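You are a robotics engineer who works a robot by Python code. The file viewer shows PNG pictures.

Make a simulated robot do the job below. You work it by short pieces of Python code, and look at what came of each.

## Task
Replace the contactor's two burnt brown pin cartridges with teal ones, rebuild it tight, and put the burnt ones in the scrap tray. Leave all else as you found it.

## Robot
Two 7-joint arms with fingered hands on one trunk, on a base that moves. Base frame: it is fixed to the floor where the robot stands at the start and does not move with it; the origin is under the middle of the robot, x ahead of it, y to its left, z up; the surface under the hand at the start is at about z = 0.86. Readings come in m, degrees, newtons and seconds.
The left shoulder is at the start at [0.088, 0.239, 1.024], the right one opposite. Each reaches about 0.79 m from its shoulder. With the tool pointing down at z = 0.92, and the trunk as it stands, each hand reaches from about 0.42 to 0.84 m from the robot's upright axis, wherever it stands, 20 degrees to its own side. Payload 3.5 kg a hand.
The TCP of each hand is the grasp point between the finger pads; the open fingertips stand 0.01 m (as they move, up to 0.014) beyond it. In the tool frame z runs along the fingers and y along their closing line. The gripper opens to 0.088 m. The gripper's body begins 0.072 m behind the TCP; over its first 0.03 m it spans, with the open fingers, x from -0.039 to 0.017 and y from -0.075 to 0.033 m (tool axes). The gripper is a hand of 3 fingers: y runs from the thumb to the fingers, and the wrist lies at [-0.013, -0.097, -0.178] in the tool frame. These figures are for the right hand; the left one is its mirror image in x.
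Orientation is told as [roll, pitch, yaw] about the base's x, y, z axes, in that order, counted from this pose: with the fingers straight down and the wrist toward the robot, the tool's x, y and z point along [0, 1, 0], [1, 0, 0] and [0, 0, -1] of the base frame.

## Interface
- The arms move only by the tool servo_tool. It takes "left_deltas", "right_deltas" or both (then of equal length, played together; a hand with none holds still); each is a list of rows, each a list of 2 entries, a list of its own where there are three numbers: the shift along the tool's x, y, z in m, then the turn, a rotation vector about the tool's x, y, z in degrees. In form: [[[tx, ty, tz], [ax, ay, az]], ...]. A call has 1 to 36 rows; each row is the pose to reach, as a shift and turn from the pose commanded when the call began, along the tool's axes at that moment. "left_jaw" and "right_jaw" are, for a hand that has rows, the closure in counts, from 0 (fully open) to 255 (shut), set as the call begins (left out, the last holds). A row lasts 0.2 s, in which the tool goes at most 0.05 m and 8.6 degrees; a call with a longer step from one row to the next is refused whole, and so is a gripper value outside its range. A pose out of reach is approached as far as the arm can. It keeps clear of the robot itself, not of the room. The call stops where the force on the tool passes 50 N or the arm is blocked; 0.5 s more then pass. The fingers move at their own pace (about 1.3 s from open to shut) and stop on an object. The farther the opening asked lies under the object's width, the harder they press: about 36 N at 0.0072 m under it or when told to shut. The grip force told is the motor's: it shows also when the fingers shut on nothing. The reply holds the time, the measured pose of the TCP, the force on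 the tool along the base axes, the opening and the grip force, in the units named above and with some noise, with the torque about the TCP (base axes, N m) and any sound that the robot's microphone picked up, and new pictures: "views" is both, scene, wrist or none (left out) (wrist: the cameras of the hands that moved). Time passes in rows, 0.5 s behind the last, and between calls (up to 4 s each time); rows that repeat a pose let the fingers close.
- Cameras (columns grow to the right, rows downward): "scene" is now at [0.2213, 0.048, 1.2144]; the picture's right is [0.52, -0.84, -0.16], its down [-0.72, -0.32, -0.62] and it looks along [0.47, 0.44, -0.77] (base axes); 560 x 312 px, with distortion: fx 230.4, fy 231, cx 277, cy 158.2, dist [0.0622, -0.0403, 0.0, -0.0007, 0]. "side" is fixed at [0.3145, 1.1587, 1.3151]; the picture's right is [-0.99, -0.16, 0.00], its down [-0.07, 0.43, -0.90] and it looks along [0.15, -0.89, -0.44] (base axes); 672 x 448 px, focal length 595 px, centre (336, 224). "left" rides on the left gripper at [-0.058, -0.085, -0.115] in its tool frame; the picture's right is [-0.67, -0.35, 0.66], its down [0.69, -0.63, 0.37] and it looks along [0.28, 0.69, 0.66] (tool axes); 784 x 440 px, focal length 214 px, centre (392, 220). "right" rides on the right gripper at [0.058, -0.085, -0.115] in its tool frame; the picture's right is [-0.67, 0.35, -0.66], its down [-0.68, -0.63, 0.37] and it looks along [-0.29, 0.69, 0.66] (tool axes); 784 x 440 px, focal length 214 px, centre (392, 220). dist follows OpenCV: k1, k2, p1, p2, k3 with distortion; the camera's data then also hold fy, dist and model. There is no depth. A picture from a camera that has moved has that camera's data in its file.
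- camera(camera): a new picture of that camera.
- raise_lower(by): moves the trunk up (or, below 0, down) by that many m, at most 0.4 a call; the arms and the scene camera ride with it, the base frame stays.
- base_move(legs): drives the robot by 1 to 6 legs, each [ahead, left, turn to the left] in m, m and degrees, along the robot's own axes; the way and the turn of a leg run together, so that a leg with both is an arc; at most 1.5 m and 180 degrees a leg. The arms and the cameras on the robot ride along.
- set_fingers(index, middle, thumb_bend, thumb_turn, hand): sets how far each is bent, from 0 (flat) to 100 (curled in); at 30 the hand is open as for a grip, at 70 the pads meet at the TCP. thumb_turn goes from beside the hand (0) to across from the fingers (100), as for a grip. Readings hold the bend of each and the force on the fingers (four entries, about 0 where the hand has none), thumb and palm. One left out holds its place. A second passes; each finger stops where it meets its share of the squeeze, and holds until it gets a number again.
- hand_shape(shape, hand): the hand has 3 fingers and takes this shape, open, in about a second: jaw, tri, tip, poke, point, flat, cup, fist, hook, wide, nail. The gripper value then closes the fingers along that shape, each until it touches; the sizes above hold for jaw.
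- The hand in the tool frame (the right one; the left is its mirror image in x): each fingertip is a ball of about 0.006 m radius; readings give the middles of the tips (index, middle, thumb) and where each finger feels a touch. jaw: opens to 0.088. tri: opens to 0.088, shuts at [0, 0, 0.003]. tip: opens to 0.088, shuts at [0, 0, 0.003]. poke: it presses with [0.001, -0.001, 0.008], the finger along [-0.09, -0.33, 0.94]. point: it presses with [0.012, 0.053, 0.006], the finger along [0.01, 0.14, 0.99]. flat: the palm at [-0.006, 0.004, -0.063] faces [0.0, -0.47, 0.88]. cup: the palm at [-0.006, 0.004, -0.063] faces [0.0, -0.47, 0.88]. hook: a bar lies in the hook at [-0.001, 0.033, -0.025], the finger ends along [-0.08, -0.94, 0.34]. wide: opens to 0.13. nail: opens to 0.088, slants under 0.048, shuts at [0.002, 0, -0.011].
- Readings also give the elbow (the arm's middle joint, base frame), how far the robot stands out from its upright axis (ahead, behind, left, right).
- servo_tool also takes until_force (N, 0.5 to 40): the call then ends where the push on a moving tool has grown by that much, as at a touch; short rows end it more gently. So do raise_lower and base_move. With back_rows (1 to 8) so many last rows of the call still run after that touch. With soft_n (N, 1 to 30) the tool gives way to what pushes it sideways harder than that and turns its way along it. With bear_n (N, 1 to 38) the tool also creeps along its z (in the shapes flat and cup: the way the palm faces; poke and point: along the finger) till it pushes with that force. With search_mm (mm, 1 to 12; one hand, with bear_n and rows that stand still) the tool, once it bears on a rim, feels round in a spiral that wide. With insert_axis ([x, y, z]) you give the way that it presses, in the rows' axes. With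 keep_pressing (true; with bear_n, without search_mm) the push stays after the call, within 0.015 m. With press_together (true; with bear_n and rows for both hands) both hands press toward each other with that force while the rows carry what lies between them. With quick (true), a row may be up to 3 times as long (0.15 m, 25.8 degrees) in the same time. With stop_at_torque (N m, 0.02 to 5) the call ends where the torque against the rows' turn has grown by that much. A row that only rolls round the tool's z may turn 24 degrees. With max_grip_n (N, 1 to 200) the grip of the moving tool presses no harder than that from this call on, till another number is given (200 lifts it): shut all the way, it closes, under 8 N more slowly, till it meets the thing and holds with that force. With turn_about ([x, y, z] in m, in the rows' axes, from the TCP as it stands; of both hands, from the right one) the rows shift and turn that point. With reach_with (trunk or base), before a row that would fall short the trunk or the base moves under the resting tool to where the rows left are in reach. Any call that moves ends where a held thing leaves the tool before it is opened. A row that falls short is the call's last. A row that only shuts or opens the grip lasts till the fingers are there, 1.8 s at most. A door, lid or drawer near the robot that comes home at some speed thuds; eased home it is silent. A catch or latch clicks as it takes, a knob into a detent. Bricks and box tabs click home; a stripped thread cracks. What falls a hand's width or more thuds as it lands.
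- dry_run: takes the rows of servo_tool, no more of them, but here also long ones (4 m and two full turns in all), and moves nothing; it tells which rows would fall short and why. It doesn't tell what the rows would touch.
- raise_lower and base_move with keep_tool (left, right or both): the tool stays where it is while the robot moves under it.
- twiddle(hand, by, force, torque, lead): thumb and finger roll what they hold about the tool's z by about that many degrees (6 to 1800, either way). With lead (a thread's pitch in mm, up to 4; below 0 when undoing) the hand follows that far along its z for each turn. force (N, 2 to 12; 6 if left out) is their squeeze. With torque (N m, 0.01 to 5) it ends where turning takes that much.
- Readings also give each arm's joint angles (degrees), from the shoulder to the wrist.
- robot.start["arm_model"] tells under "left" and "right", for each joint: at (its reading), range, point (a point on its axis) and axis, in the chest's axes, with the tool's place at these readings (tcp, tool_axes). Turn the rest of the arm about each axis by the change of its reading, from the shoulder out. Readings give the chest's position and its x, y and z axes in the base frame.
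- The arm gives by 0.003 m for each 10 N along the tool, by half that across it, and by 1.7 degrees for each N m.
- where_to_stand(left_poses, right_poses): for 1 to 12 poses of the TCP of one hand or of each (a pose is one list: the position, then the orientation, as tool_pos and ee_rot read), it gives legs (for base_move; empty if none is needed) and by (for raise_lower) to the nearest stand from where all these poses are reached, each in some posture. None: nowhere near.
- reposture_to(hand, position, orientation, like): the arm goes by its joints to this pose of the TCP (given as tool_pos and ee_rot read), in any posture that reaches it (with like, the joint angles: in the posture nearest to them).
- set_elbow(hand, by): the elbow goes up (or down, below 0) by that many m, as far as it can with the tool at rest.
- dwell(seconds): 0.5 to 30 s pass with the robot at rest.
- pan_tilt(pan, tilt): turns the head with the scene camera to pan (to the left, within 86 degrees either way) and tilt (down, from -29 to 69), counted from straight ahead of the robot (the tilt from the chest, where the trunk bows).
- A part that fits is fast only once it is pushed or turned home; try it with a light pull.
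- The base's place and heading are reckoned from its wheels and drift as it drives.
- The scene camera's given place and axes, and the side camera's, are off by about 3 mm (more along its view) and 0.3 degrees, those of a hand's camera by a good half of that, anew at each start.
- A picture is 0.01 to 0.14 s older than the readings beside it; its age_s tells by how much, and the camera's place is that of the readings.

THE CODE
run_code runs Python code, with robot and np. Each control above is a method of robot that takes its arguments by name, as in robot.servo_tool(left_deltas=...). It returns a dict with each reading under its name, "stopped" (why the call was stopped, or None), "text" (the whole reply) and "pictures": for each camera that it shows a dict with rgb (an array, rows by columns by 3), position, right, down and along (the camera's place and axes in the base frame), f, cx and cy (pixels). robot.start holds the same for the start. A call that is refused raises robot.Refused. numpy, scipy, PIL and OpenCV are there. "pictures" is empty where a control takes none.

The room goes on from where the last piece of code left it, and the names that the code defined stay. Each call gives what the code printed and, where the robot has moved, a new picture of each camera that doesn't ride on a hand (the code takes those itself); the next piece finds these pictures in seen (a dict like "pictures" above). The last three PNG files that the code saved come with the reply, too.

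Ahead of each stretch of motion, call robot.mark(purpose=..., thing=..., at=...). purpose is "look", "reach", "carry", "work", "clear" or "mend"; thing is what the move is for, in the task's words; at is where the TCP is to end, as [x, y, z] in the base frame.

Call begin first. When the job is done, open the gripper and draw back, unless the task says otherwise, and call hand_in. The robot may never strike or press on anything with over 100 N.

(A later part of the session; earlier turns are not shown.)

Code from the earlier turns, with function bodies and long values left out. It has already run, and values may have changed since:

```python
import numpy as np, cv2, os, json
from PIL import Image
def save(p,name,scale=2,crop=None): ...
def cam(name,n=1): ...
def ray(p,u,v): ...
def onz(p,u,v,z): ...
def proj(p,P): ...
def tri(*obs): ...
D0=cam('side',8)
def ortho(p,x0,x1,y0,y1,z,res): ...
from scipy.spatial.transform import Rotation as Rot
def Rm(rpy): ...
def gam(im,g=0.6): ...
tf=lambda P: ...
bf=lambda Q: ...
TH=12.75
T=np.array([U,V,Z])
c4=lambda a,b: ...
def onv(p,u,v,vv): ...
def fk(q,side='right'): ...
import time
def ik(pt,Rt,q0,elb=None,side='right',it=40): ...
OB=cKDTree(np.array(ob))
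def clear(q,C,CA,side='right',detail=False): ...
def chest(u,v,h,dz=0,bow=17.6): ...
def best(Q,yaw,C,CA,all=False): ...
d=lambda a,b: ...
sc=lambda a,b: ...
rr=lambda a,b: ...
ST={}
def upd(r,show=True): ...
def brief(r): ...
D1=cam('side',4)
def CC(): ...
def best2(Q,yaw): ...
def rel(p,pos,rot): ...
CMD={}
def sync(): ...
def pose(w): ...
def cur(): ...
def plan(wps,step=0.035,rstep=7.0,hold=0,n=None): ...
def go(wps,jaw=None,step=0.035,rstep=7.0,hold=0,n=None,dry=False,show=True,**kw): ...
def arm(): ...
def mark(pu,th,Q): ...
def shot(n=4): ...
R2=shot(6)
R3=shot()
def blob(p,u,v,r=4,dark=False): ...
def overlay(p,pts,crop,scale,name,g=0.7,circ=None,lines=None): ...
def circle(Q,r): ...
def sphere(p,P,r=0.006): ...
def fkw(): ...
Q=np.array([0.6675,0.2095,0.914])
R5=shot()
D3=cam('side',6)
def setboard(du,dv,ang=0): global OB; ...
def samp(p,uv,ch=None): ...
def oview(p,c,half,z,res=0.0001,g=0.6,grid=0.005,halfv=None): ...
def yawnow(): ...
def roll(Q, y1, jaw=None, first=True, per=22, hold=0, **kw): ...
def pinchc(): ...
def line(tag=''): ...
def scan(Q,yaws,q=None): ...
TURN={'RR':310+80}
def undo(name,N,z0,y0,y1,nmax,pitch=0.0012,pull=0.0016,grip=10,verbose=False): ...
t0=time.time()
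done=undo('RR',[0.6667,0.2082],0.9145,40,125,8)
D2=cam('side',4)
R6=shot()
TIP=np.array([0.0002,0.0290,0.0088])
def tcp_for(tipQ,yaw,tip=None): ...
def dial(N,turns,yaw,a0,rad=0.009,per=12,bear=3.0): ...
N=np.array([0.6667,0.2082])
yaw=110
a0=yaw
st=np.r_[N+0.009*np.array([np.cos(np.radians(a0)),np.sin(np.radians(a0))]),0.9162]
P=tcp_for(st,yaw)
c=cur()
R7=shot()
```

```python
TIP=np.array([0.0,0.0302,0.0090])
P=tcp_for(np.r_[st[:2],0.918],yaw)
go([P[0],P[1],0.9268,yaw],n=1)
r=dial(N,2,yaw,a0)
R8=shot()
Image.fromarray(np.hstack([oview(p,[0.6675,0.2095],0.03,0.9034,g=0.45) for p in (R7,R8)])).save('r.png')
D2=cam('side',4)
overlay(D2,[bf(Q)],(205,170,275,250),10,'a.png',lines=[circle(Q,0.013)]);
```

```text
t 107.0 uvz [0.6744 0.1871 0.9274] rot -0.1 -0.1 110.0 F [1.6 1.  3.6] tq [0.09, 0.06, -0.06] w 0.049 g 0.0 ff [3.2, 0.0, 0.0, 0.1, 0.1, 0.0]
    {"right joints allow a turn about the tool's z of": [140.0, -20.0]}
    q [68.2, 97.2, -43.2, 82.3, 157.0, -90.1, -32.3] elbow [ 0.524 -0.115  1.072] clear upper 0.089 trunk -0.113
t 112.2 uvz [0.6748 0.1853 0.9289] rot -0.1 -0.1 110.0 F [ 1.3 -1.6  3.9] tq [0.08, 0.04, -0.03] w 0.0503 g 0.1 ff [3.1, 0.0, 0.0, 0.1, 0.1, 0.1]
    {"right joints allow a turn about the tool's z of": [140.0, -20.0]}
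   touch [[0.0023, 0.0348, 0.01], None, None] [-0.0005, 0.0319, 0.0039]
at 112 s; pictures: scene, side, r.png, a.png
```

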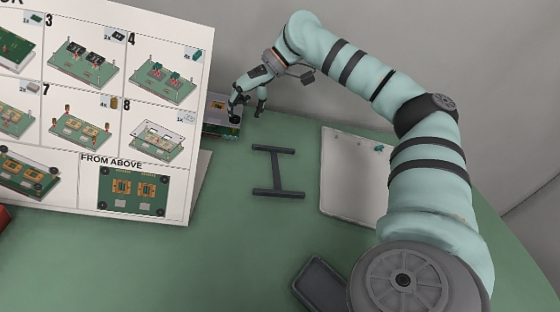

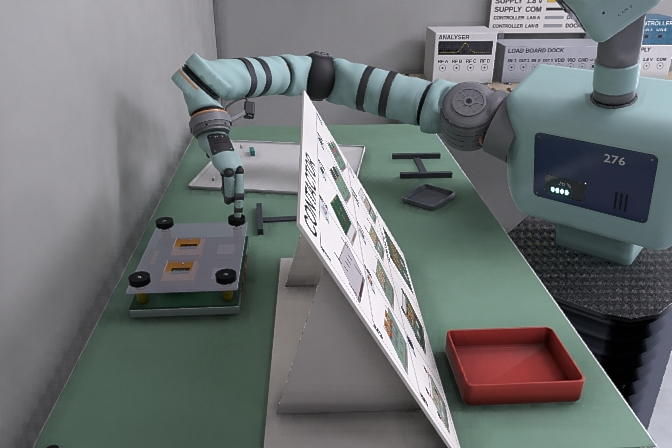

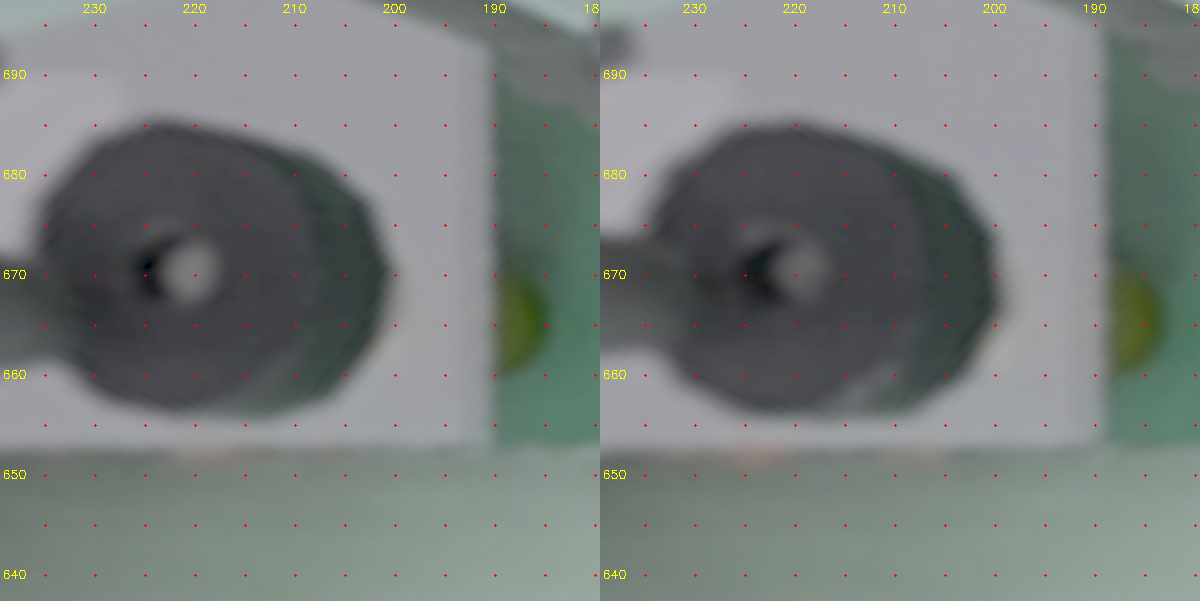

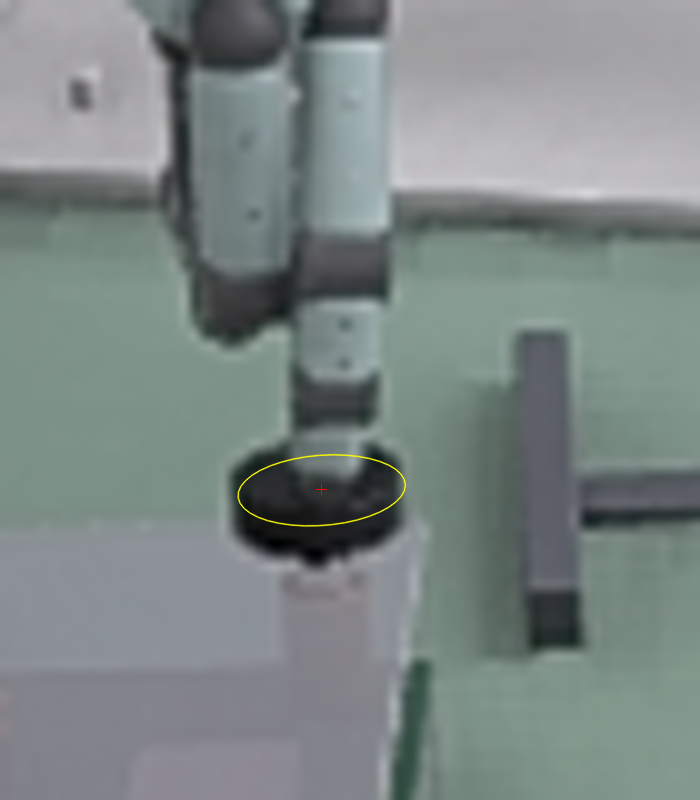

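```python
def shift(pa,pb,box):
    a=pa['rgb'].astype(np.float32).mean(2);b=pb['rgb'].astype(np.float32).mean(2)
    x0,y0,x1,y1=box;m=6
    W=np.array([[1,0,m],[0,1,m]],np.float32)
    _,W=cv2.findTransformECC(a[y0:y1,x0:x1].copy(),b[y0-m:y1+m,x0-m:x1+m].copy(),W,cv2.MOTION_TRANSLATION,(3,100,1e-6),None,3)
    return (W[:,2]-m).round(2)
D4=cam('side',8)
BOX={'LW':(125,268,153,320),'LR':(212,266,245,320),'RW':(153,213,178,232),'guide':(160,258,198,280),'H':(252,200,266,238)}
for nm,p in (('D1',D1),('D3',D3),('D4',D4)): print(nm,{k:shift(D0,p,b) for k,b in BOX.items()})
```

```text
D1 {'LW': array([ 0.02, -0.  ], dtype=float32), 'LR': array([-0.01, -0.01], dtype=float32), 'RW': array([-0.01, -0.12], dtype=float32), 'guide': array([-0.  , -0.02], dtype=float32), 'H': array([ 0.06, -0.15], dtype=float32)}
D3 {'LW': array([ 0.06, -0.01], dtype=float32), 'LR': array([ 0.  , -0.02], dtype=float32), 'RW': array([-0.08, -0.19], dtype=float32), 'guide': array([ 0.01, -0.06], dtype=float32), 'H': array([ 0.03, -0.16], dtype=float32)}
D4 {'LW': array([ 0.04, -0.02], dtype=float32), 'LR': array([ 0.03, -0.3 ], dtype=float32), 'RW': array([-0.71, -0.13], dtype=float32), 'guide': array([-0.16, -0.1 ], dtype=float32), 'H': array([ 0.05, -0.18], dtype=float32)}
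at 112 s; pictures: none, as the robot has not moved
```

```python
N=np.array([0.6678,0.2082])
c=cur()
go([[c[0],c[1],0.932,110],[N[0],N[1],0.930,110],[N[0],N[1],0.9180,110]],jaw=140,step=0.012,show=False);line()
roll([*N,0.918],110,jaw=255,first=False,max_grip_n=10);line();print(ST.get('right_touch'))
R9=shot()
r=go([*N,0.9205,110],n=2,hold=2);print(tf(ST['right_mean force']),ST.get('right_touch'))
R10=shot()
Image.fromarray(np.hstack([oview(p,[0.6675,0.2095],0.03,0.9034,g=0.45) for p in (R9,R10)])).save('r.png')
```

```text
t 113.5 [0.6684 0.2058 0.917 ] [0.0, 0.1] 110.0 F [0.6 0.8 0.4] tz 0.02 w 0.0383 g 0.1 pc [0.6689 0.2057 0.914 ]
 t 115.0 [0.6679 0.2061 0.916 ] [0.0, 0.0] 110.0 F [-1.6 -0.2  0.7] tz 0.0 w 0.0237 g 5.3 pc [0.6672 0.2057 0.9131]
[[-0.001, 0.0153, 0.0025], None, [-0.0012, -0.0133, 0.002]]
t 116.1 uvz [0.6686 0.2059 0.9183] rot 0.0 0.1 110.0 F [-1.6  0.9 -5. ] tq [0.0, 0.01, 0.02] w 0.0226 g 9.8 ff [9.3, 0.0, 0.1, 0.1, 8.0, 0.0]
    {"right joints allow a turn about the tool's z of": [140.0, -20.0]}
    q [68.0, 94.2, -41.8, 83.4, 153.1, -88.7, -29.7] elbow [ 0.53  -0.1    1.061] clear upper 0.089 trunk -0.113
[-2.7479  0.7243 -4.39  ] [[-0.0004, 0.015, 0.0034], None, [0.0007, -0.0126, 0.0016]]
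at 116 s; pictures: scene, side, r.png
```

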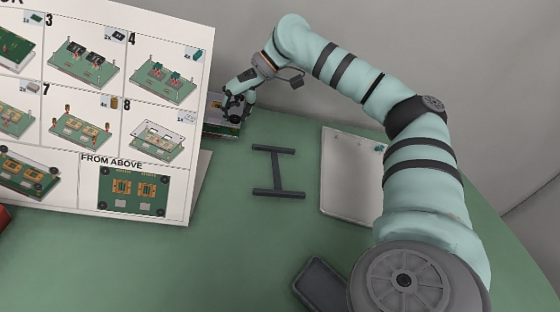

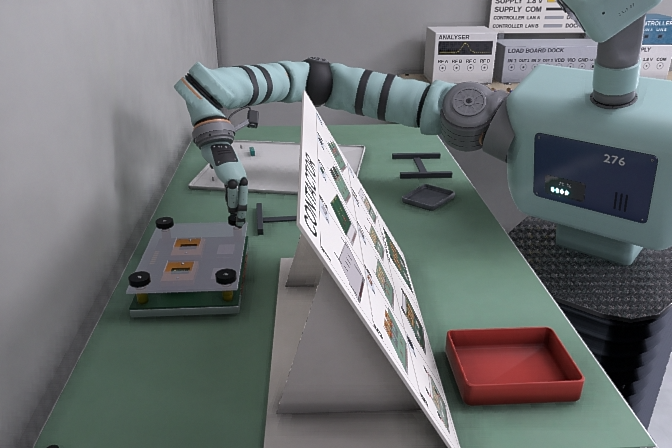

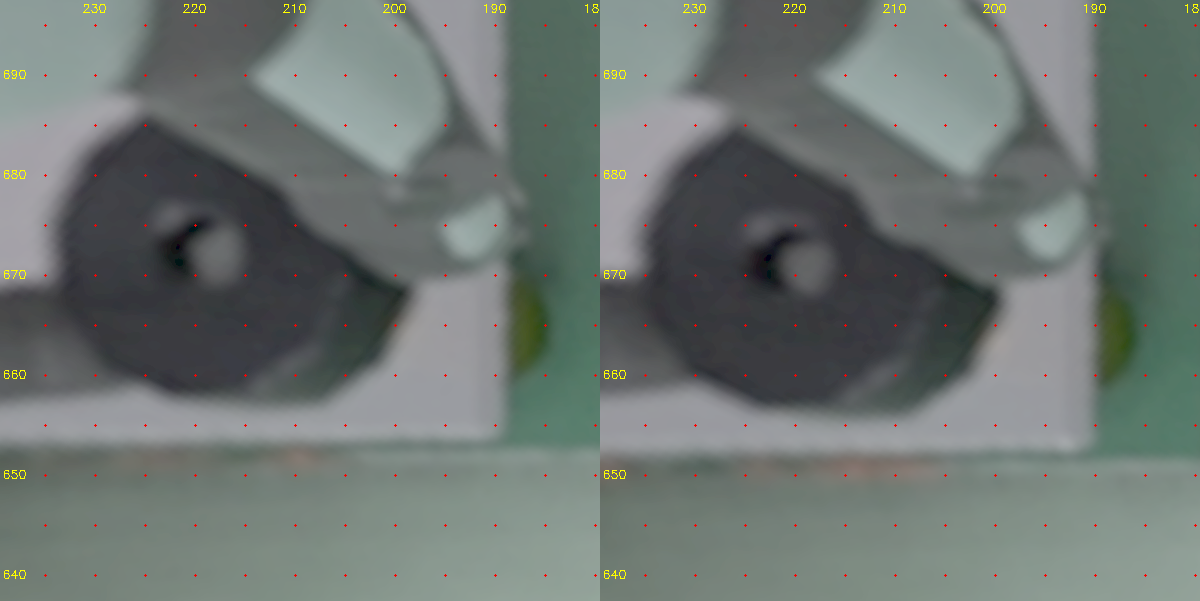

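```python
CMD['p']=CMD['p']+bf([0.0005,-0.0022,-0.0014])
def blend(g=0.3):
    e=np.array(ST['right_tool_pos'])-CMD['p'];CMD['p']=CMD['p']+g*e
    ev=Rot.from_matrix(Rm(ST['right_ee_rot'])@CMD['R'].T).as_rotvec();CMD['R']=Rot.from_rotvec(g*0.7*ev).as_matrix()@CMD['R']
def seq(wps,jaw=None,**kw):
    rows=[]
    for w in wps:
        if w is None: rows.append([[0,0,0],[0,0,0]]);continue
        p1,R1=pose(w);rows.append([[round(float(a),5) for a in CMD['R'].T@(p1-CMD['p'])],[round(float(a),3) for a in Rot.from_matrix(CMD['R'].T@R1).as_rotvec(degrees=True)]])
    if jaw is not None: kw['right_jaw']=int(jaw)
    r=upd(robot.servo_tool(right_deltas=rows,**kw),False)
    if r['stopped']: print('STOPPED',r['stopped']);sync()
    elif wps[-1] is not None: CMD['p']=p1;CMD['R']=R1
    ex={k:v for k,v in r.items() if not k.startswith(('left_','right_','right joints','stopped')) and k not in {'text','pictures','t','trunk travel left (down, up)','robot x, y, heading','stands out','chest position','chest axes','head pan, tilt'}}
    if ex: print('   EXTRA',ex)
    return r
def touchc():
    tc=ST.get('right_touch')
    if not tc or tc[0] is None or tc[2] is None: return None
    m=(np.array(tc[0])+np.array(tc[2]))/2;return m
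def undo(name,N,z0,y0,y1,nmax,pitch=0.001,pull=0.0018,grip=8):
    for i in range(nmax):
        z=z0+pitch*TURN[name]/360
        roll([*N,z],y0,jaw=148,per=22);blend()
        TURN[name]+=y1-y0;z1=z0+pitch*TURN[name]/360;n=int(np.ceil((y1-y0)/22))
        seq([None]+[[*N,z+(z1-z)*k/n,y0+(y1-y0)*k/n] for k in range(1,n+1)]+[[*N,z1,y1]]+[[*N,z1+pull,y1]]*3,jaw=255,max_grip_n=grip)
        f=tf(ST['right_mean force'])
        print(TURN[name],'t',ST['t'],tf(ST['right_tool_pos']),'F',f.round(1),'w',ST['right_gripper_width'],'tz',ST['right_wrist_torque'][2],touchc())
        if ST['stopped'] or f[2]>-1.0 or ST['right_gripper_width']<0.015: return True
    return False
N=np.array([0.6679,0.2072])
done=undo('RR',N,0.9146,40,125,5);print(done);arm()
R11=shot();D5=cam('side',4);print({k:shift(D0,D5,b) for k,b in BOX.items()})
Image.fromarray(np.hstack([oview(p,[0.6675,0.2095],0.03,0.9034,g=0.45) for p in (R6,R11)])).save('r.png')
```

```text
730 t 122.3 [0.6669 0.2079 0.9186] F [-1.5  1.  -1.6] w 0.0198 tz -0.04 [ 0.0005 -0.0007  0.0029]
815 t 127.7 [0.6675 0.2079 0.9184] F [-2.1  2.2 -3.1] w 0.0177 tz -0.05 [ 0.0004 -0.0001  0.0027]
900 t 133.3 [0.6697 0.2068 0.918 ] F [-0.1 -0.2 -3.3] w 0.0227 tz 0.0 [0.0007 0.     0.0019]
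985 t 138.8 [0.6682 0.2065 0.9184] F [ 0.9  1.1 -2.6] w 0.02 tz -0.05 [ 0.0003 -0.0003  0.0025]
1070 t 144.2 [0.668  0.2076 0.9188] F [-1.2 -1.9 -3.8] w 0.0226 tz -0.03 [0.0006 0.0003 0.0026]
False
    q [73.4, 88.7, -43.8, 75.5, 160.8, -104.4, -36.8] elbow [ 0.543 -0.078  1.054] clear fore2 0.074 trunk -0.113
{'LW': array([0.04, 0.01], dtype=float32), 'LR': array([ 0.04, -0.3 ], dtype=float32), 'RW': array([-0.69, -0.18], dtype=float32), 'guide': array([-0.16, -0.13], dtype=float32), 'H': array([ 0.13, -0.19], dtype=float32)}
at 144 s; pictures: scene, side, r.png
```

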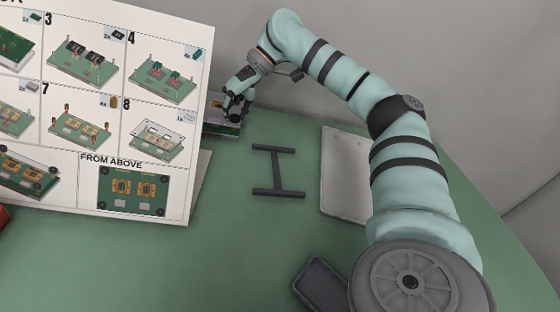

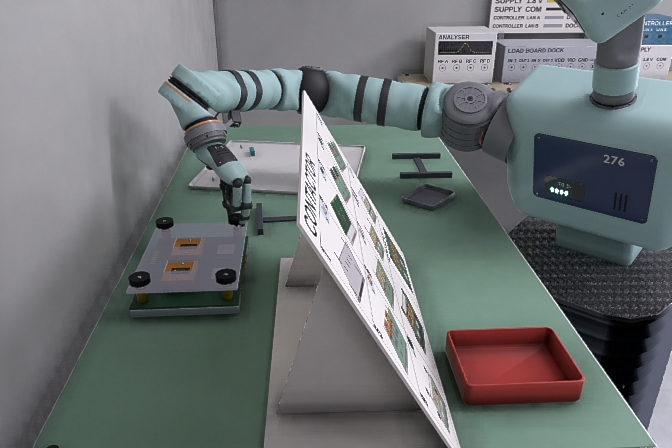

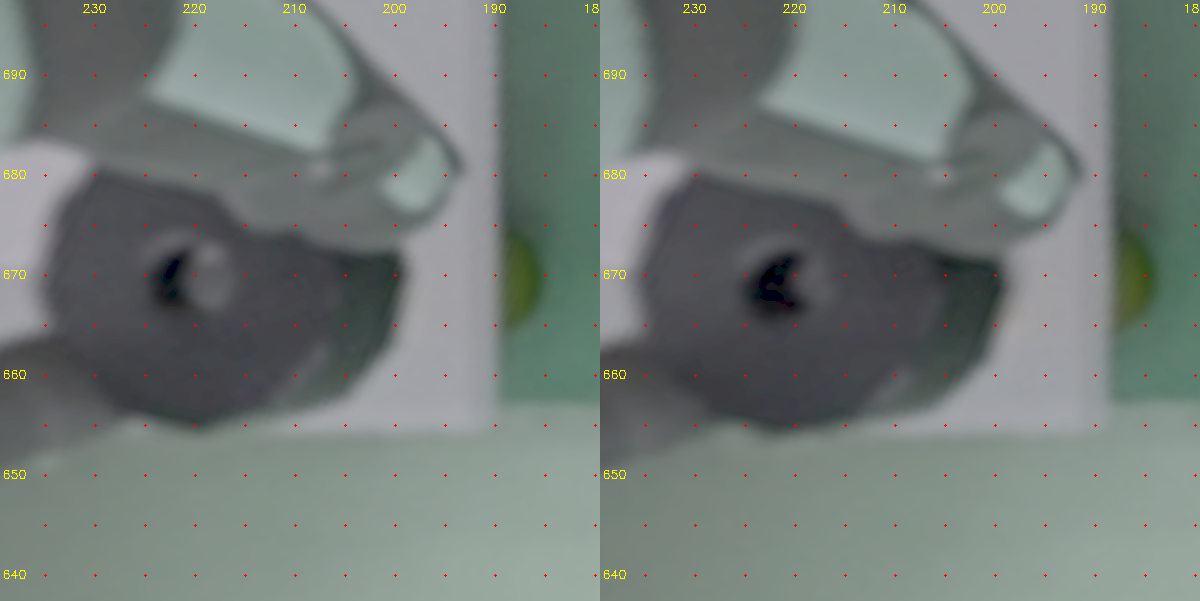

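```python
done=undo('RR',N,0.9150,40,125,8);print(done);arm()
R12=shot();D5=cam('side',4);print({k:shift(D0,D5,b) for k,b in BOX.items()})
Image.fromarray(np.hstack([oview(p,[0.6675,0.2095],0.03,0.9034,g=0.45) for p in (R11,R12)])).save('r.png')
overlay(D5,[bf(Q)],(205,170,275,250),10,'a.png',lines=[circle(Q,0.013)]);
```

```text
1155 t 150.0 [0.6684 0.2071 0.919 ] F [-0.6  1.3  0.7] w 0.0199 tz -0.02 [ 0.0002 -0.0003  0.003 ]
True
    q [73.8, 89.0, -44.4, 75.7, 161.1, -104.1, -37.1] elbow [ 0.542 -0.079  1.051] clear fore2 0.075 trunk -0.112
{'LW': array([ 0.05, -0.02], dtype=float32), 'LR': array([ 0.04, -0.29], dtype=float32), 'RW': array([-0.72, -0.16], dtype=float32), 'guide': array([-0.17, -0.11], dtype=float32), 'H': array([ 0.07, -0.19], dtype=float32)}
at 150 s; pictures: scene, side, r.png, a.png
```

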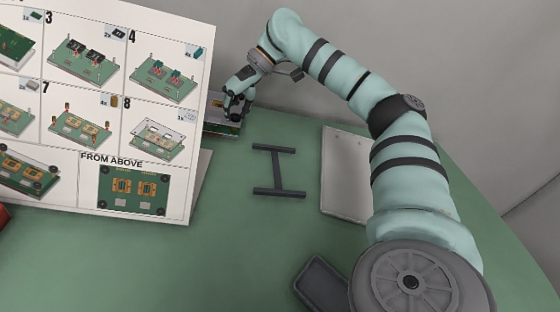

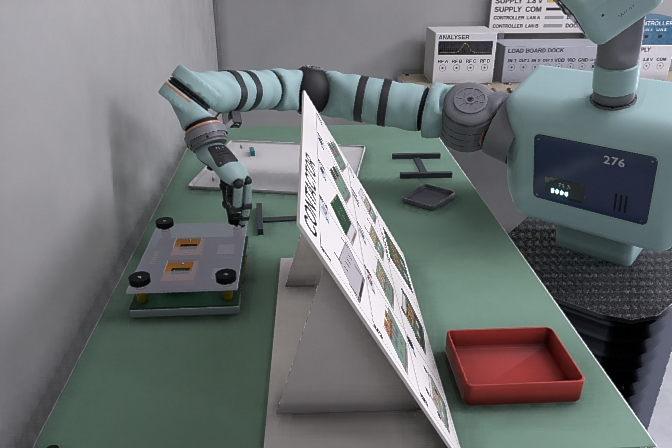

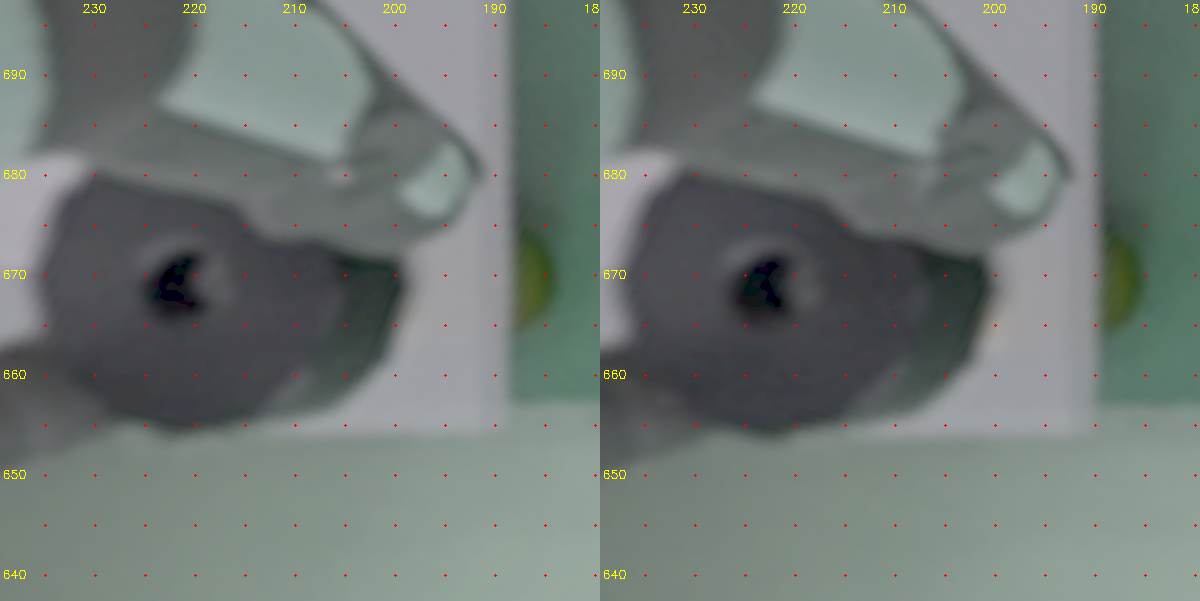

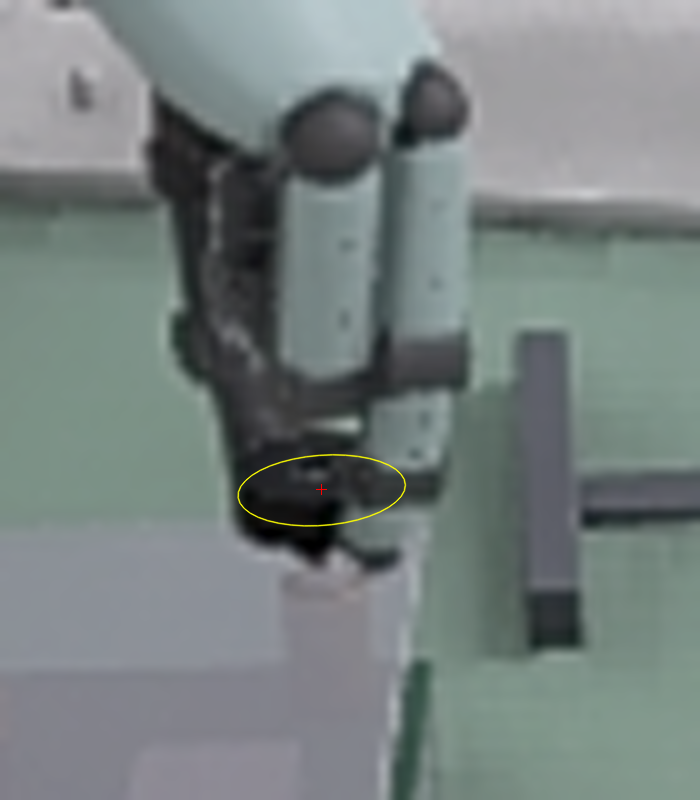

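```python
c=cur();print(c)
r=go([c[0],c[1],c[2]+0.014,c[3]],n=10,until_force=3.5);print(ST.get('right_touch'))
R13=shot();D5=cam('side',4)
overlay(R13,[bf(Q)],(315,205,435,325),6,'r.png',lines=[circle(Q,0.013)])
overlay(D5,[bf(Q)],(205,170,275,250),10,'a.png',lines=[circle(Q,0.013)]);
```

```text
[  0.6679   0.2072   0.92   125.    ]
STOPPED: stopped in row 3 (right hand): the force on the tool changed by as much as was asked; the commanded pose now lies on the row's line, as far along as the tool got
t 151.2 uvz [0.6683 0.2068 0.9195] rot 0.0 -0.3 125.2 F [-0.   2.2 -2.3] tq [0.01, 0.0, -0.02] w 0.0194 g 8.6 ff [7.6, 0.0, 0.0, 0.0, 6.2, 0.1]
    {"right joints allow a turn about the tool's z of": [160.0, -10.0], 'stopped in row 3 (right hand)': "the force on the tool changed by as much as was asked; the commanded pose now lies on the row's line, as far along as the tool got"}
    q [73.7, 89.1, -44.2, 75.9, 161.1, -104.0, -36.9] elbow [ 0.542 -0.079  1.051] clear fore2 0.075 trunk -0.111
[[0.0012, 0.0127, 0.0039], None, [-0.0015, -0.0138, 0.0023]]
at 151 s; pictures: scene, side, r.png, a.png
```

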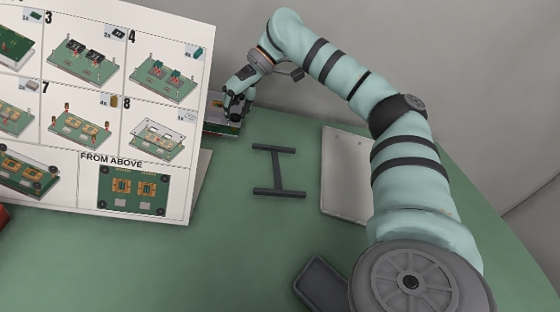

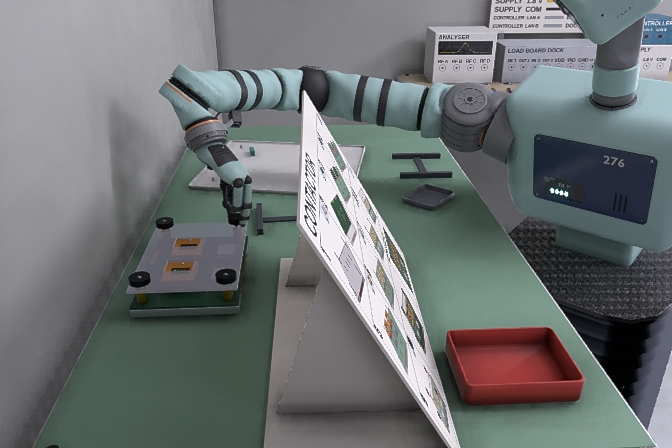

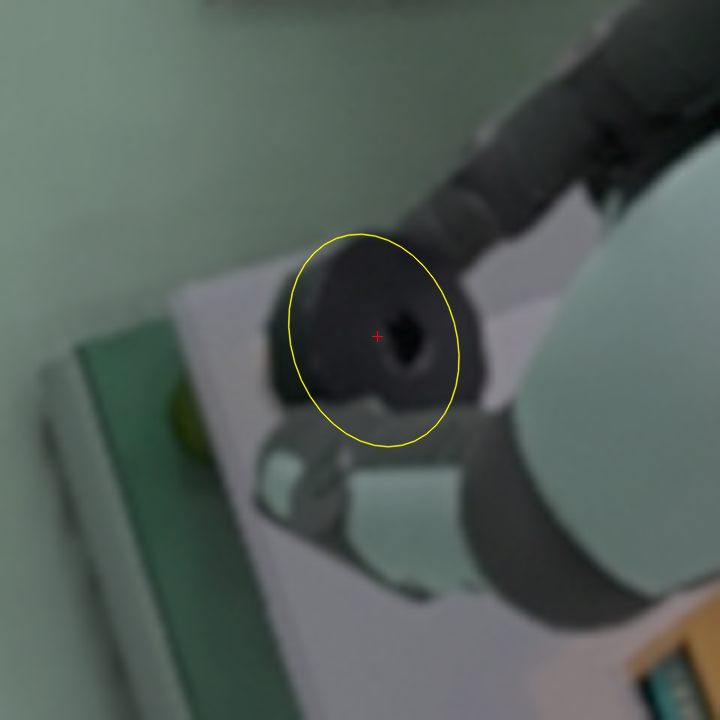

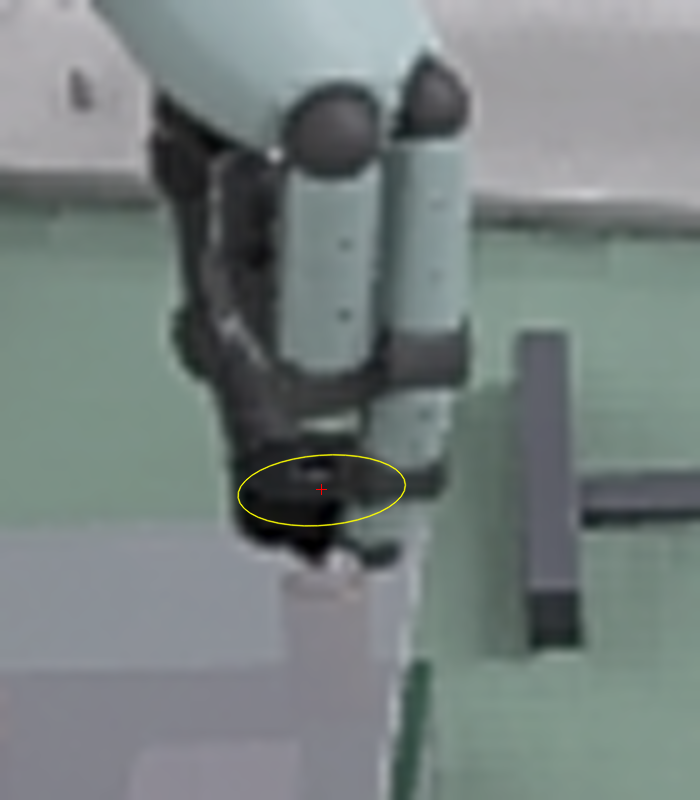

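```python
def undo(name,N,z0,y0,y1,nmax,pitch=0.001,pull=0.0023,grip=8,pull_from=0):
    for i in range(nmax):
        z=z0+pitch*TURN[name]/360
        roll([*N,z],y0,jaw=148,per=22);blend()
        TURN[name]+=y1-y0;z1=z0+pitch*TURN[name]/360;n=int(np.ceil((y1-y0)/22))
        test=TURN[name]>=pull_from
        seq([None]+[[*N,z+(z1-z)*k/n,y0+(y1-y0)*k/n] for k in range(1,n+1)]+([[*N,z1,y1]]+[[*N,z1+pull,y1]]*3 if test else []),jaw=255,max_grip_n=grip)
        f=tf(ST['right_mean force'] if test else ST['right_ft_force'])
        print(TURN[name],'t',ST['t'],tf(ST['right_tool_pos']),'F',f.round(1),'w',ST['right_gripper_width'],'tz',ST['right_wrist_torque'][2],touchc())
        if ST['stopped'] or ST['right_gripper_width']<0.015: return 'trouble'
        if test and f[2]>-1.0:
            c=cur();r=go([c[0],c[1],c[2]+0.014,c[3]],n=10,until_force=3.5,show=False);line('  lift')
            if not r['stopped']: return 'free'
    return 'on'
done=undo('RR',N,0.9150,40,125,10);print(done);arm()
R14=shot();D5=cam('side',4);print({k:shift(D0,D5,b) for k,b in BOX.items()})
overlay(R14,[bf(Q)],(315,205,435,325),6,'r.png',lines=[circle(Q,0.013)])
overlay(D5,[bf(Q)],(205,170,275,250),10,'a.png',lines=[circle(Q,0.013)]);
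```

```text
1240 t 156.4 [0.6664 0.2063 0.9197] F [-4.4 -3.5 -3.4] w 0.0225 tz -0.03 [-0.0006  0.0005  0.0026]
1325 t 162.2 [0.6676 0.207  0.9204] F [ 1.  -0.  -2.3] w 0.0208 tz -0.04 [ 0.0003 -0.0007  0.0033]
1410 t 167.4 [0.6675 0.2083 0.9215] F [ 0.1 -0.1  0.2] w 0.0202 tz 0.02 [-0.0003 -0.0001  0.0029]
  lift t 169.7 [0.6675 0.2062 0.9356] [-0.1, 0.2] 124.9 F [ 0.2 -0.5 -0.5] tz -0.01 w 0.0202 g 8.2 pc [0.6679 0.2053 0.9329]
free
    q [76.0, 89.1, -44.5, 75.2, 161.8, -106.5, -34.4] elbow [ 0.543 -0.076  1.059] clear fore2 0.077 trunk -0.111
{'LW': array([ 0.05, -0.01], dtype=float32), 'LR': array([ 0.04, -0.28], dtype=float32), 'RW': array([-0.71, -0.17], dtype=float32), 'guide': array([-0.18, -0.15], dtype=float32), 'H': array([ 0.05, -0.19], dtype=float32)}
at 170 s; pictures: scene, side, r.png, a.png
```

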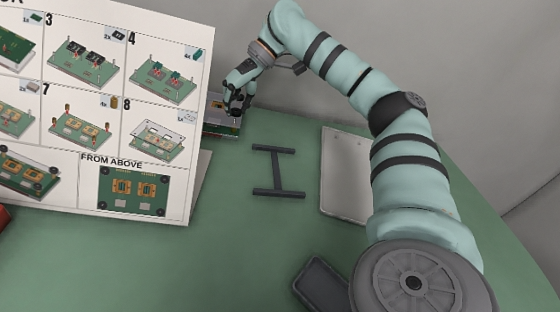

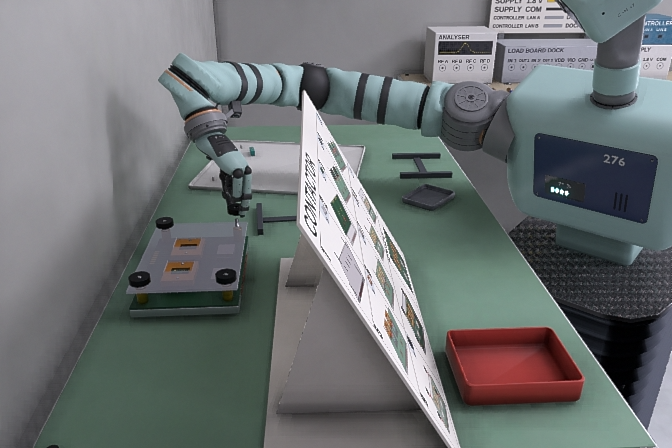

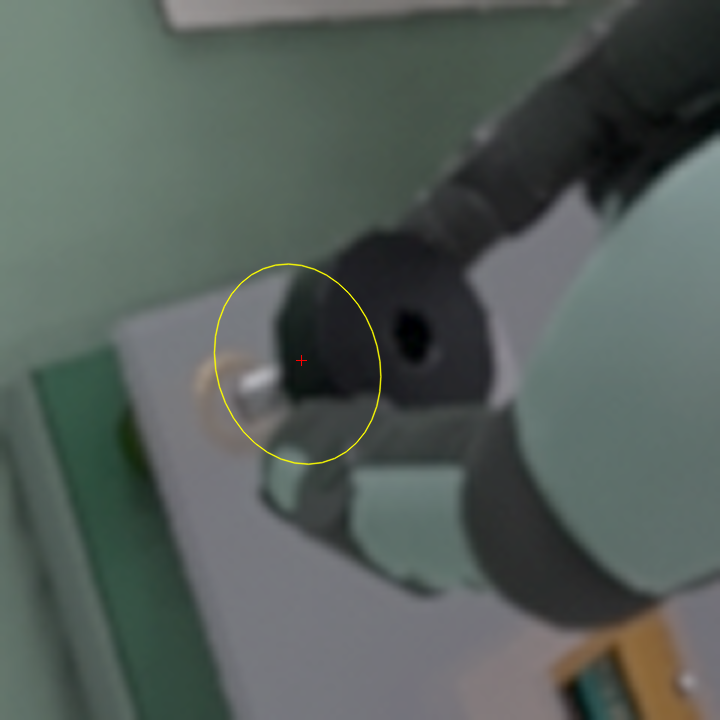

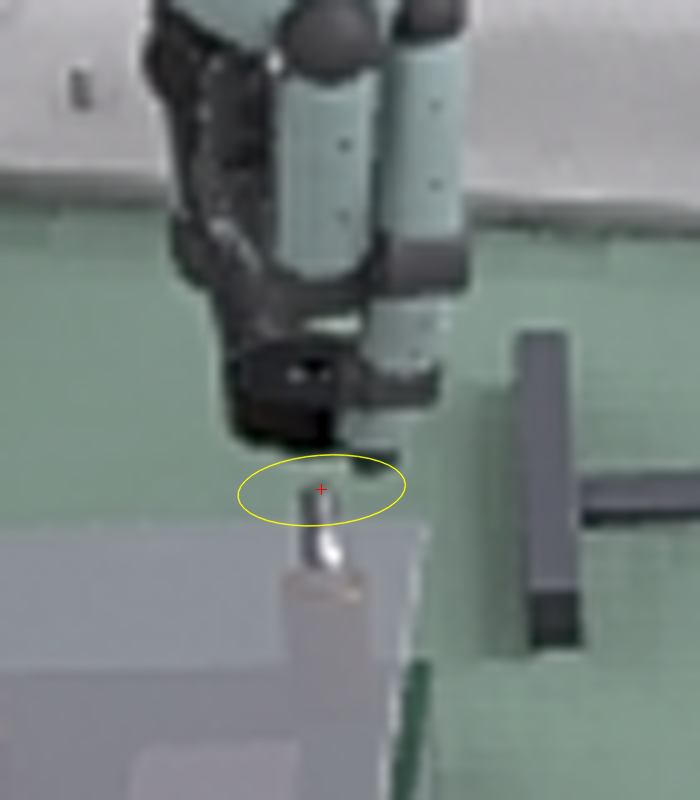

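```python
def armpts(q=None):
    C,CA=CC();p,R,pts,axs=fk(ST['right_joint angles'] if q is None else q);return C+pts@CA.T,axs@CA.T,C+CA@p,CA@R
P,A,pw,Rw=armpts();S5=cam('scene',3)
off=np.array(ST['right_tool_pos'])-pw
sph=[(P[3],.05),(P[4],.047),((P[4]+P[5])/2,.042),(P[5],.038),(P[6],.038),(pw+Rw@[0.058,-0.085,-0.115],.02)]
overlay(D5,P+off,(130,30,400,250),5,'a.png',lines=[sphere(D5,a+off,b) for a,b in sph]+[[bf([0.845,0.1,z]) for z in (0.86,1.25)]])
overlay(S5,P+off,(190,0,450,170),5,'l.png',lines=[sphere(S5,a+off,b) for a,b in sph]);
print(tf(P))
print('wall from hand cam',[tf(onz(R3,a/2,b/2,0)) for a,b in [(846,270),(880,212)]],[tf(onz(R5,a/2,b/2,0)) for a,b in [(957,357),(975,340)]])
print('back edge',[tf(onz(R3,a/2,b/2,0.86)) for a,b in [(808,875),(838,730),(905,345)]],[tf(onz(R2,a/2,b/2,0.86)) for a,b in [(546,10),(700,330),(790,505),(960,860)]])
```

```text
[[ 0.1924  0.0363  1.013 ]
 [ 0.2541  0.0103  1.0208]
 [ 0.3372 -0.0236  1.0307]
 [ 0.5415 -0.0762  1.0584]
 [ 0.6174 -0.021   1.0781]
 [ 0.7297  0.133   1.1162]
 [ 0.7111  0.1601  1.0722]]
wall from hand cam [array([0.8997, 2.7115, 0.    ]), array([0.8577, 3.9403, 0.    ])] [array([0.8728, 3.4109, 0.    ]), array([0.8633, 4.0379, 0.    ])]
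back edge [array([0.8361, 0.1368, 0.86  ]), array([0.8334, 0.2044, 0.86  ]), array([0.7926, 0.652 , 0.86  ])] [array([0.8363, 0.579 , 0.86  ]), array([0.8297, 0.1842, 0.86  ]), array([ 0.8338, -0.0182,  0.86  ]), array([ 0.8261, -0.394 ,  0.86  ])]
at 170 s; pictures: a.png, l.png
```

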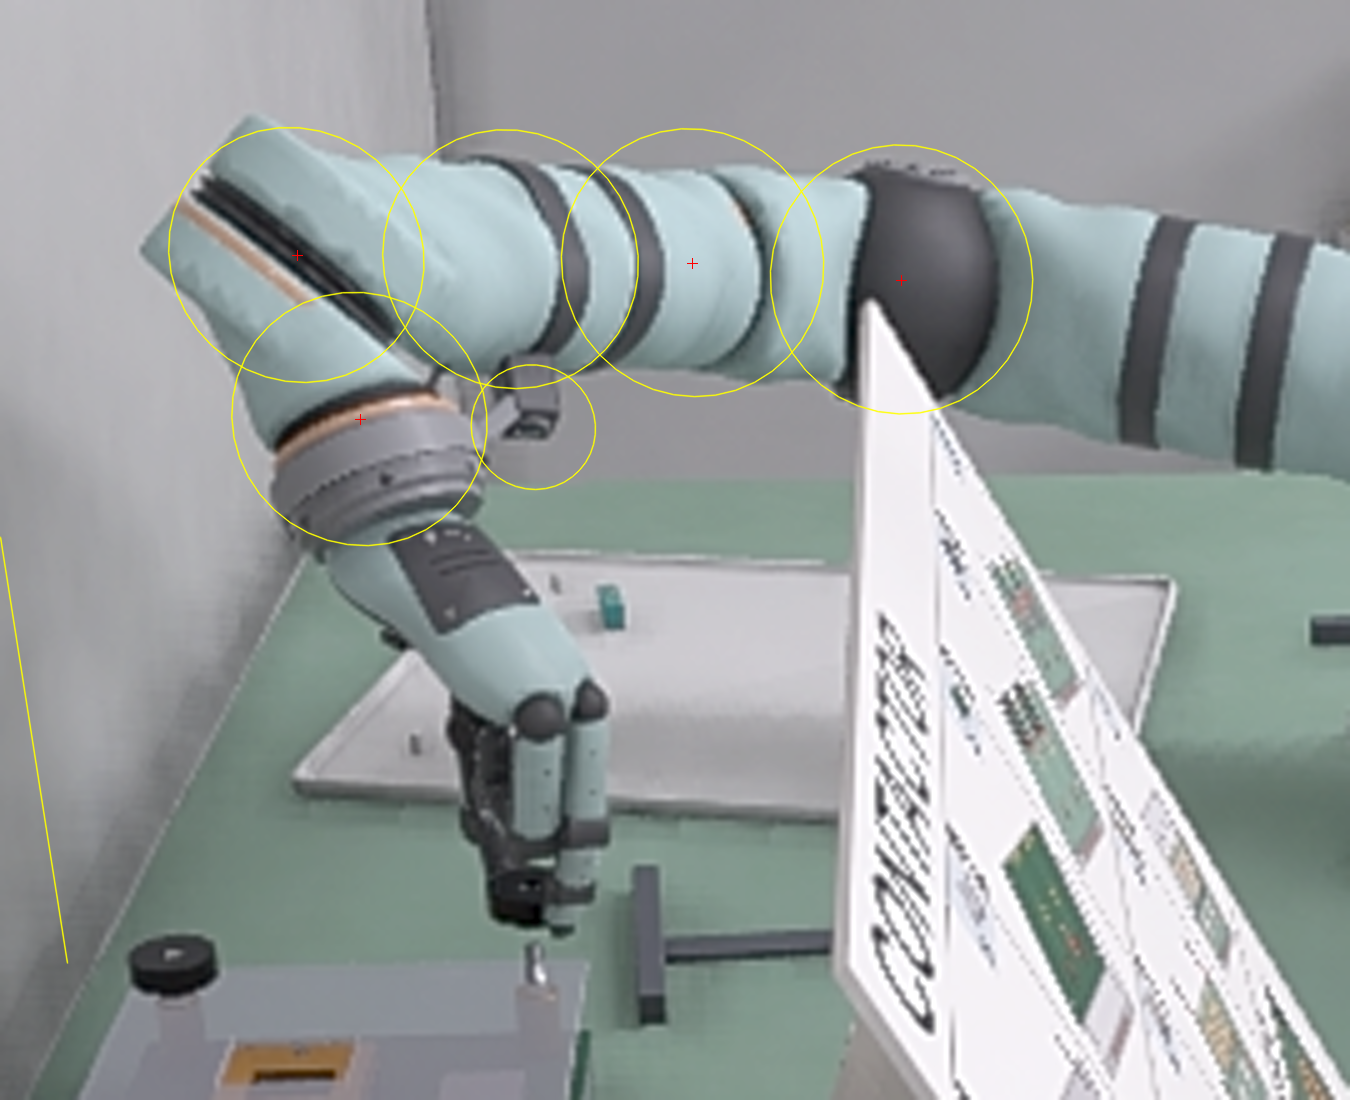

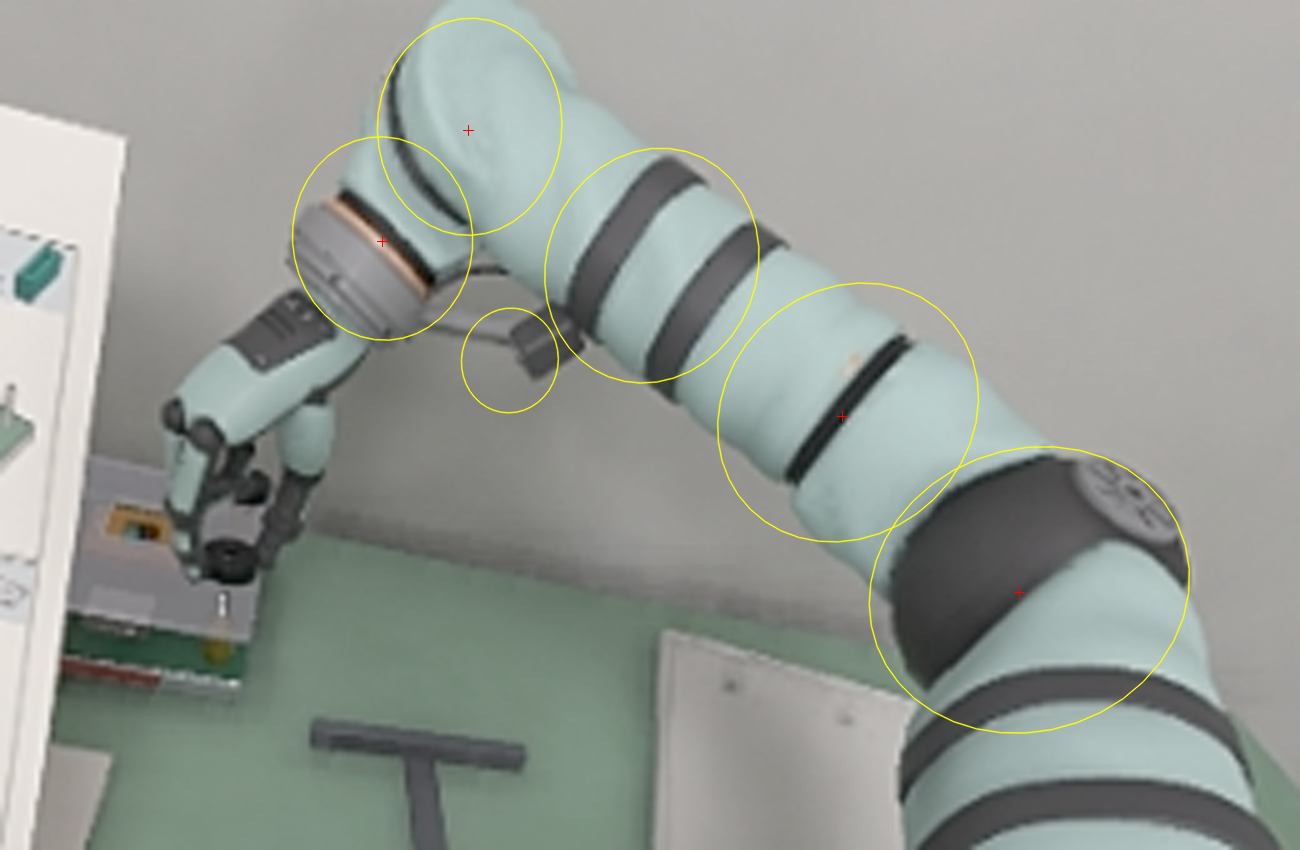

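```python
def clear(q,C,CA,side='right',detail=False):
    p,R,pts,axs=fk(q,side); P=tf(C+pts@CA.T); Rw=T@CA@R; pw=tf(C+CA@p)
    segs=[('upper',P[1],P[3],.048,.048),('fore',P[3],P[4],.048,.04),('fore2',P[4],P[5],.04,.038),('disc',P[5],P[5],.048,.048),('wrist',P[5],P[6],.04,.036),('cam',P[6],pw+Rw@[0.062,-0.095,-0.125],.02,.02),('palm',P[6],pw+Rw@[-0.005,0,-0.08],.035,.028),('knuck',pw+Rw@[-0.003,0.035,-0.06],pw+Rw@[0,0.03,-0.01],.018,.01),('thumb',pw+Rw@[0,-0.04,-0.09],pw+Rw@[0,-0.03,-0.01],.018,.01)]
    out={}
    for n,a,b,r1,r2 in segs:
        t=np.linspace(0,1,12);X=a+t[:,None]*(b-a);r=r1+t*(r2-r1)
        d=OB.query(X)[0]-r; w=0.84-X[:,0]-r
        out[n]=min(d.min(),w.min(), (X[:,2]-r-0.88).min() if n in('upper','fore','fore2') else 1)
    return out if detail else min(out.values())
def check(wps,q=None):
    if not hasattr(wps[0],'__len__'): wps=[wps]
    rows,_,_=plan(wps);C,CA=CC();q=np.array(ST['right_joint angles'] if q is None else q);worst=(1,)
    for d,a in rows:
        q,e=ik(CA.T@(CMD['p']+CMD['R']@d-C),CA.T@CMD['R']@Rot.from_rotvec(a,degrees=True).as_matrix(),q)
        dd=clear(q,C,CA,detail=True);k=min(dd,key=dd.get)
        if dd[k]<worst[0]: worst=(round(float(dd[k]),3),k,tf(CMD['p']+CMD['R']@d).round(3),round(e,3))
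    t=robot.dry_run(right_deltas=rows[:36])['text'].split('\n')[0]
    print('check',len(rows),'rows; worst',worst,'end q',q.round(),'|',t);return worst[0],t
SPOT={'RR':[0.668,0.012],'RW':[0.703,0.012],'LR':[0.738,0.012],'LW':[0.773,0.012]}
POST={'RR':np.array([0.6678,0.2072])}
sp=SPOT['RR']
W=[[0.668,0.195,0.943,120],[0.668,0.12,0.935,100],[sp[0],sp[1]+0.01,0.90,82],[*sp,0.876,80]]
check(W)
mark('carry','first thumb nut',[*sp,0.869])
go(W);blend(0.5)
r=go([*sp,0.864,80],n=10,until_force=2.5);print(ST.get('right_touch'))
R15=shot();save(gam(R15['rgb']),'r.png',2)
```

```text
check 10 rows; worst (0.063, 'disc', array([0.668, 0.199, 0.942]), np.float64(0.001)) end q [ 89. 129. -93. 100. 161. -58. -48.] | every row is in reach
t 172.1 uvz [0.6678 0.013  0.8764] rot 0.0 0.0 79.8 F [ 0.3 -0.7 -0.3] tq [-0.01, 0.0, 0.03] w 0.0202 g 8.1 ff [7.6, 0.0, 0.0, 0.0, 7.5, 0.0]
    {"right joints allow a turn about the tool's z of": [50.0, -30.0]}
    q [91.3, 130.0, -94.2, 100.6, 159.4, -59.3, -46.3] elbow [ 0.416 -0.221  1.127] clear upper 0.095 trunk -0.111
STOPPED: stopped in row 7 (right hand): the force on the tool changed by as much as was asked; the commanded pose now lies on the row's line, as far along as the tool got
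t 174.0 uvz [0.6671 0.0108 0.8708] rot -0.1 0.1 79.8 F [ 0.6 -0.4  1.2] tq [-0.02, -0.01, 0.01] w 0.0202 g 8.2 ff [7.3, 0.0, 0.0, 0.0, 7.9, 0.0]
    {"right joints allow a turn about the tool's z of": [50.0, -30.0], 'stopped in row 7 (right hand)': "the force on the tool changed by as much as was asked; the commanded pose now lies on the row's line, as far along as the tool got"}
    q [91.2, 129.8, -95.1, 100.7, 159.4, -58.4, -47.5] elbow [ 0.417 -0.222  1.125] clear upper 0.095 trunk -0.111
[[-0.0006, 0.0122, 0.0033], None, [-0.0001, -0.0145, 0.0023]]
at 174 s; pictures: scene, side, r.png
```

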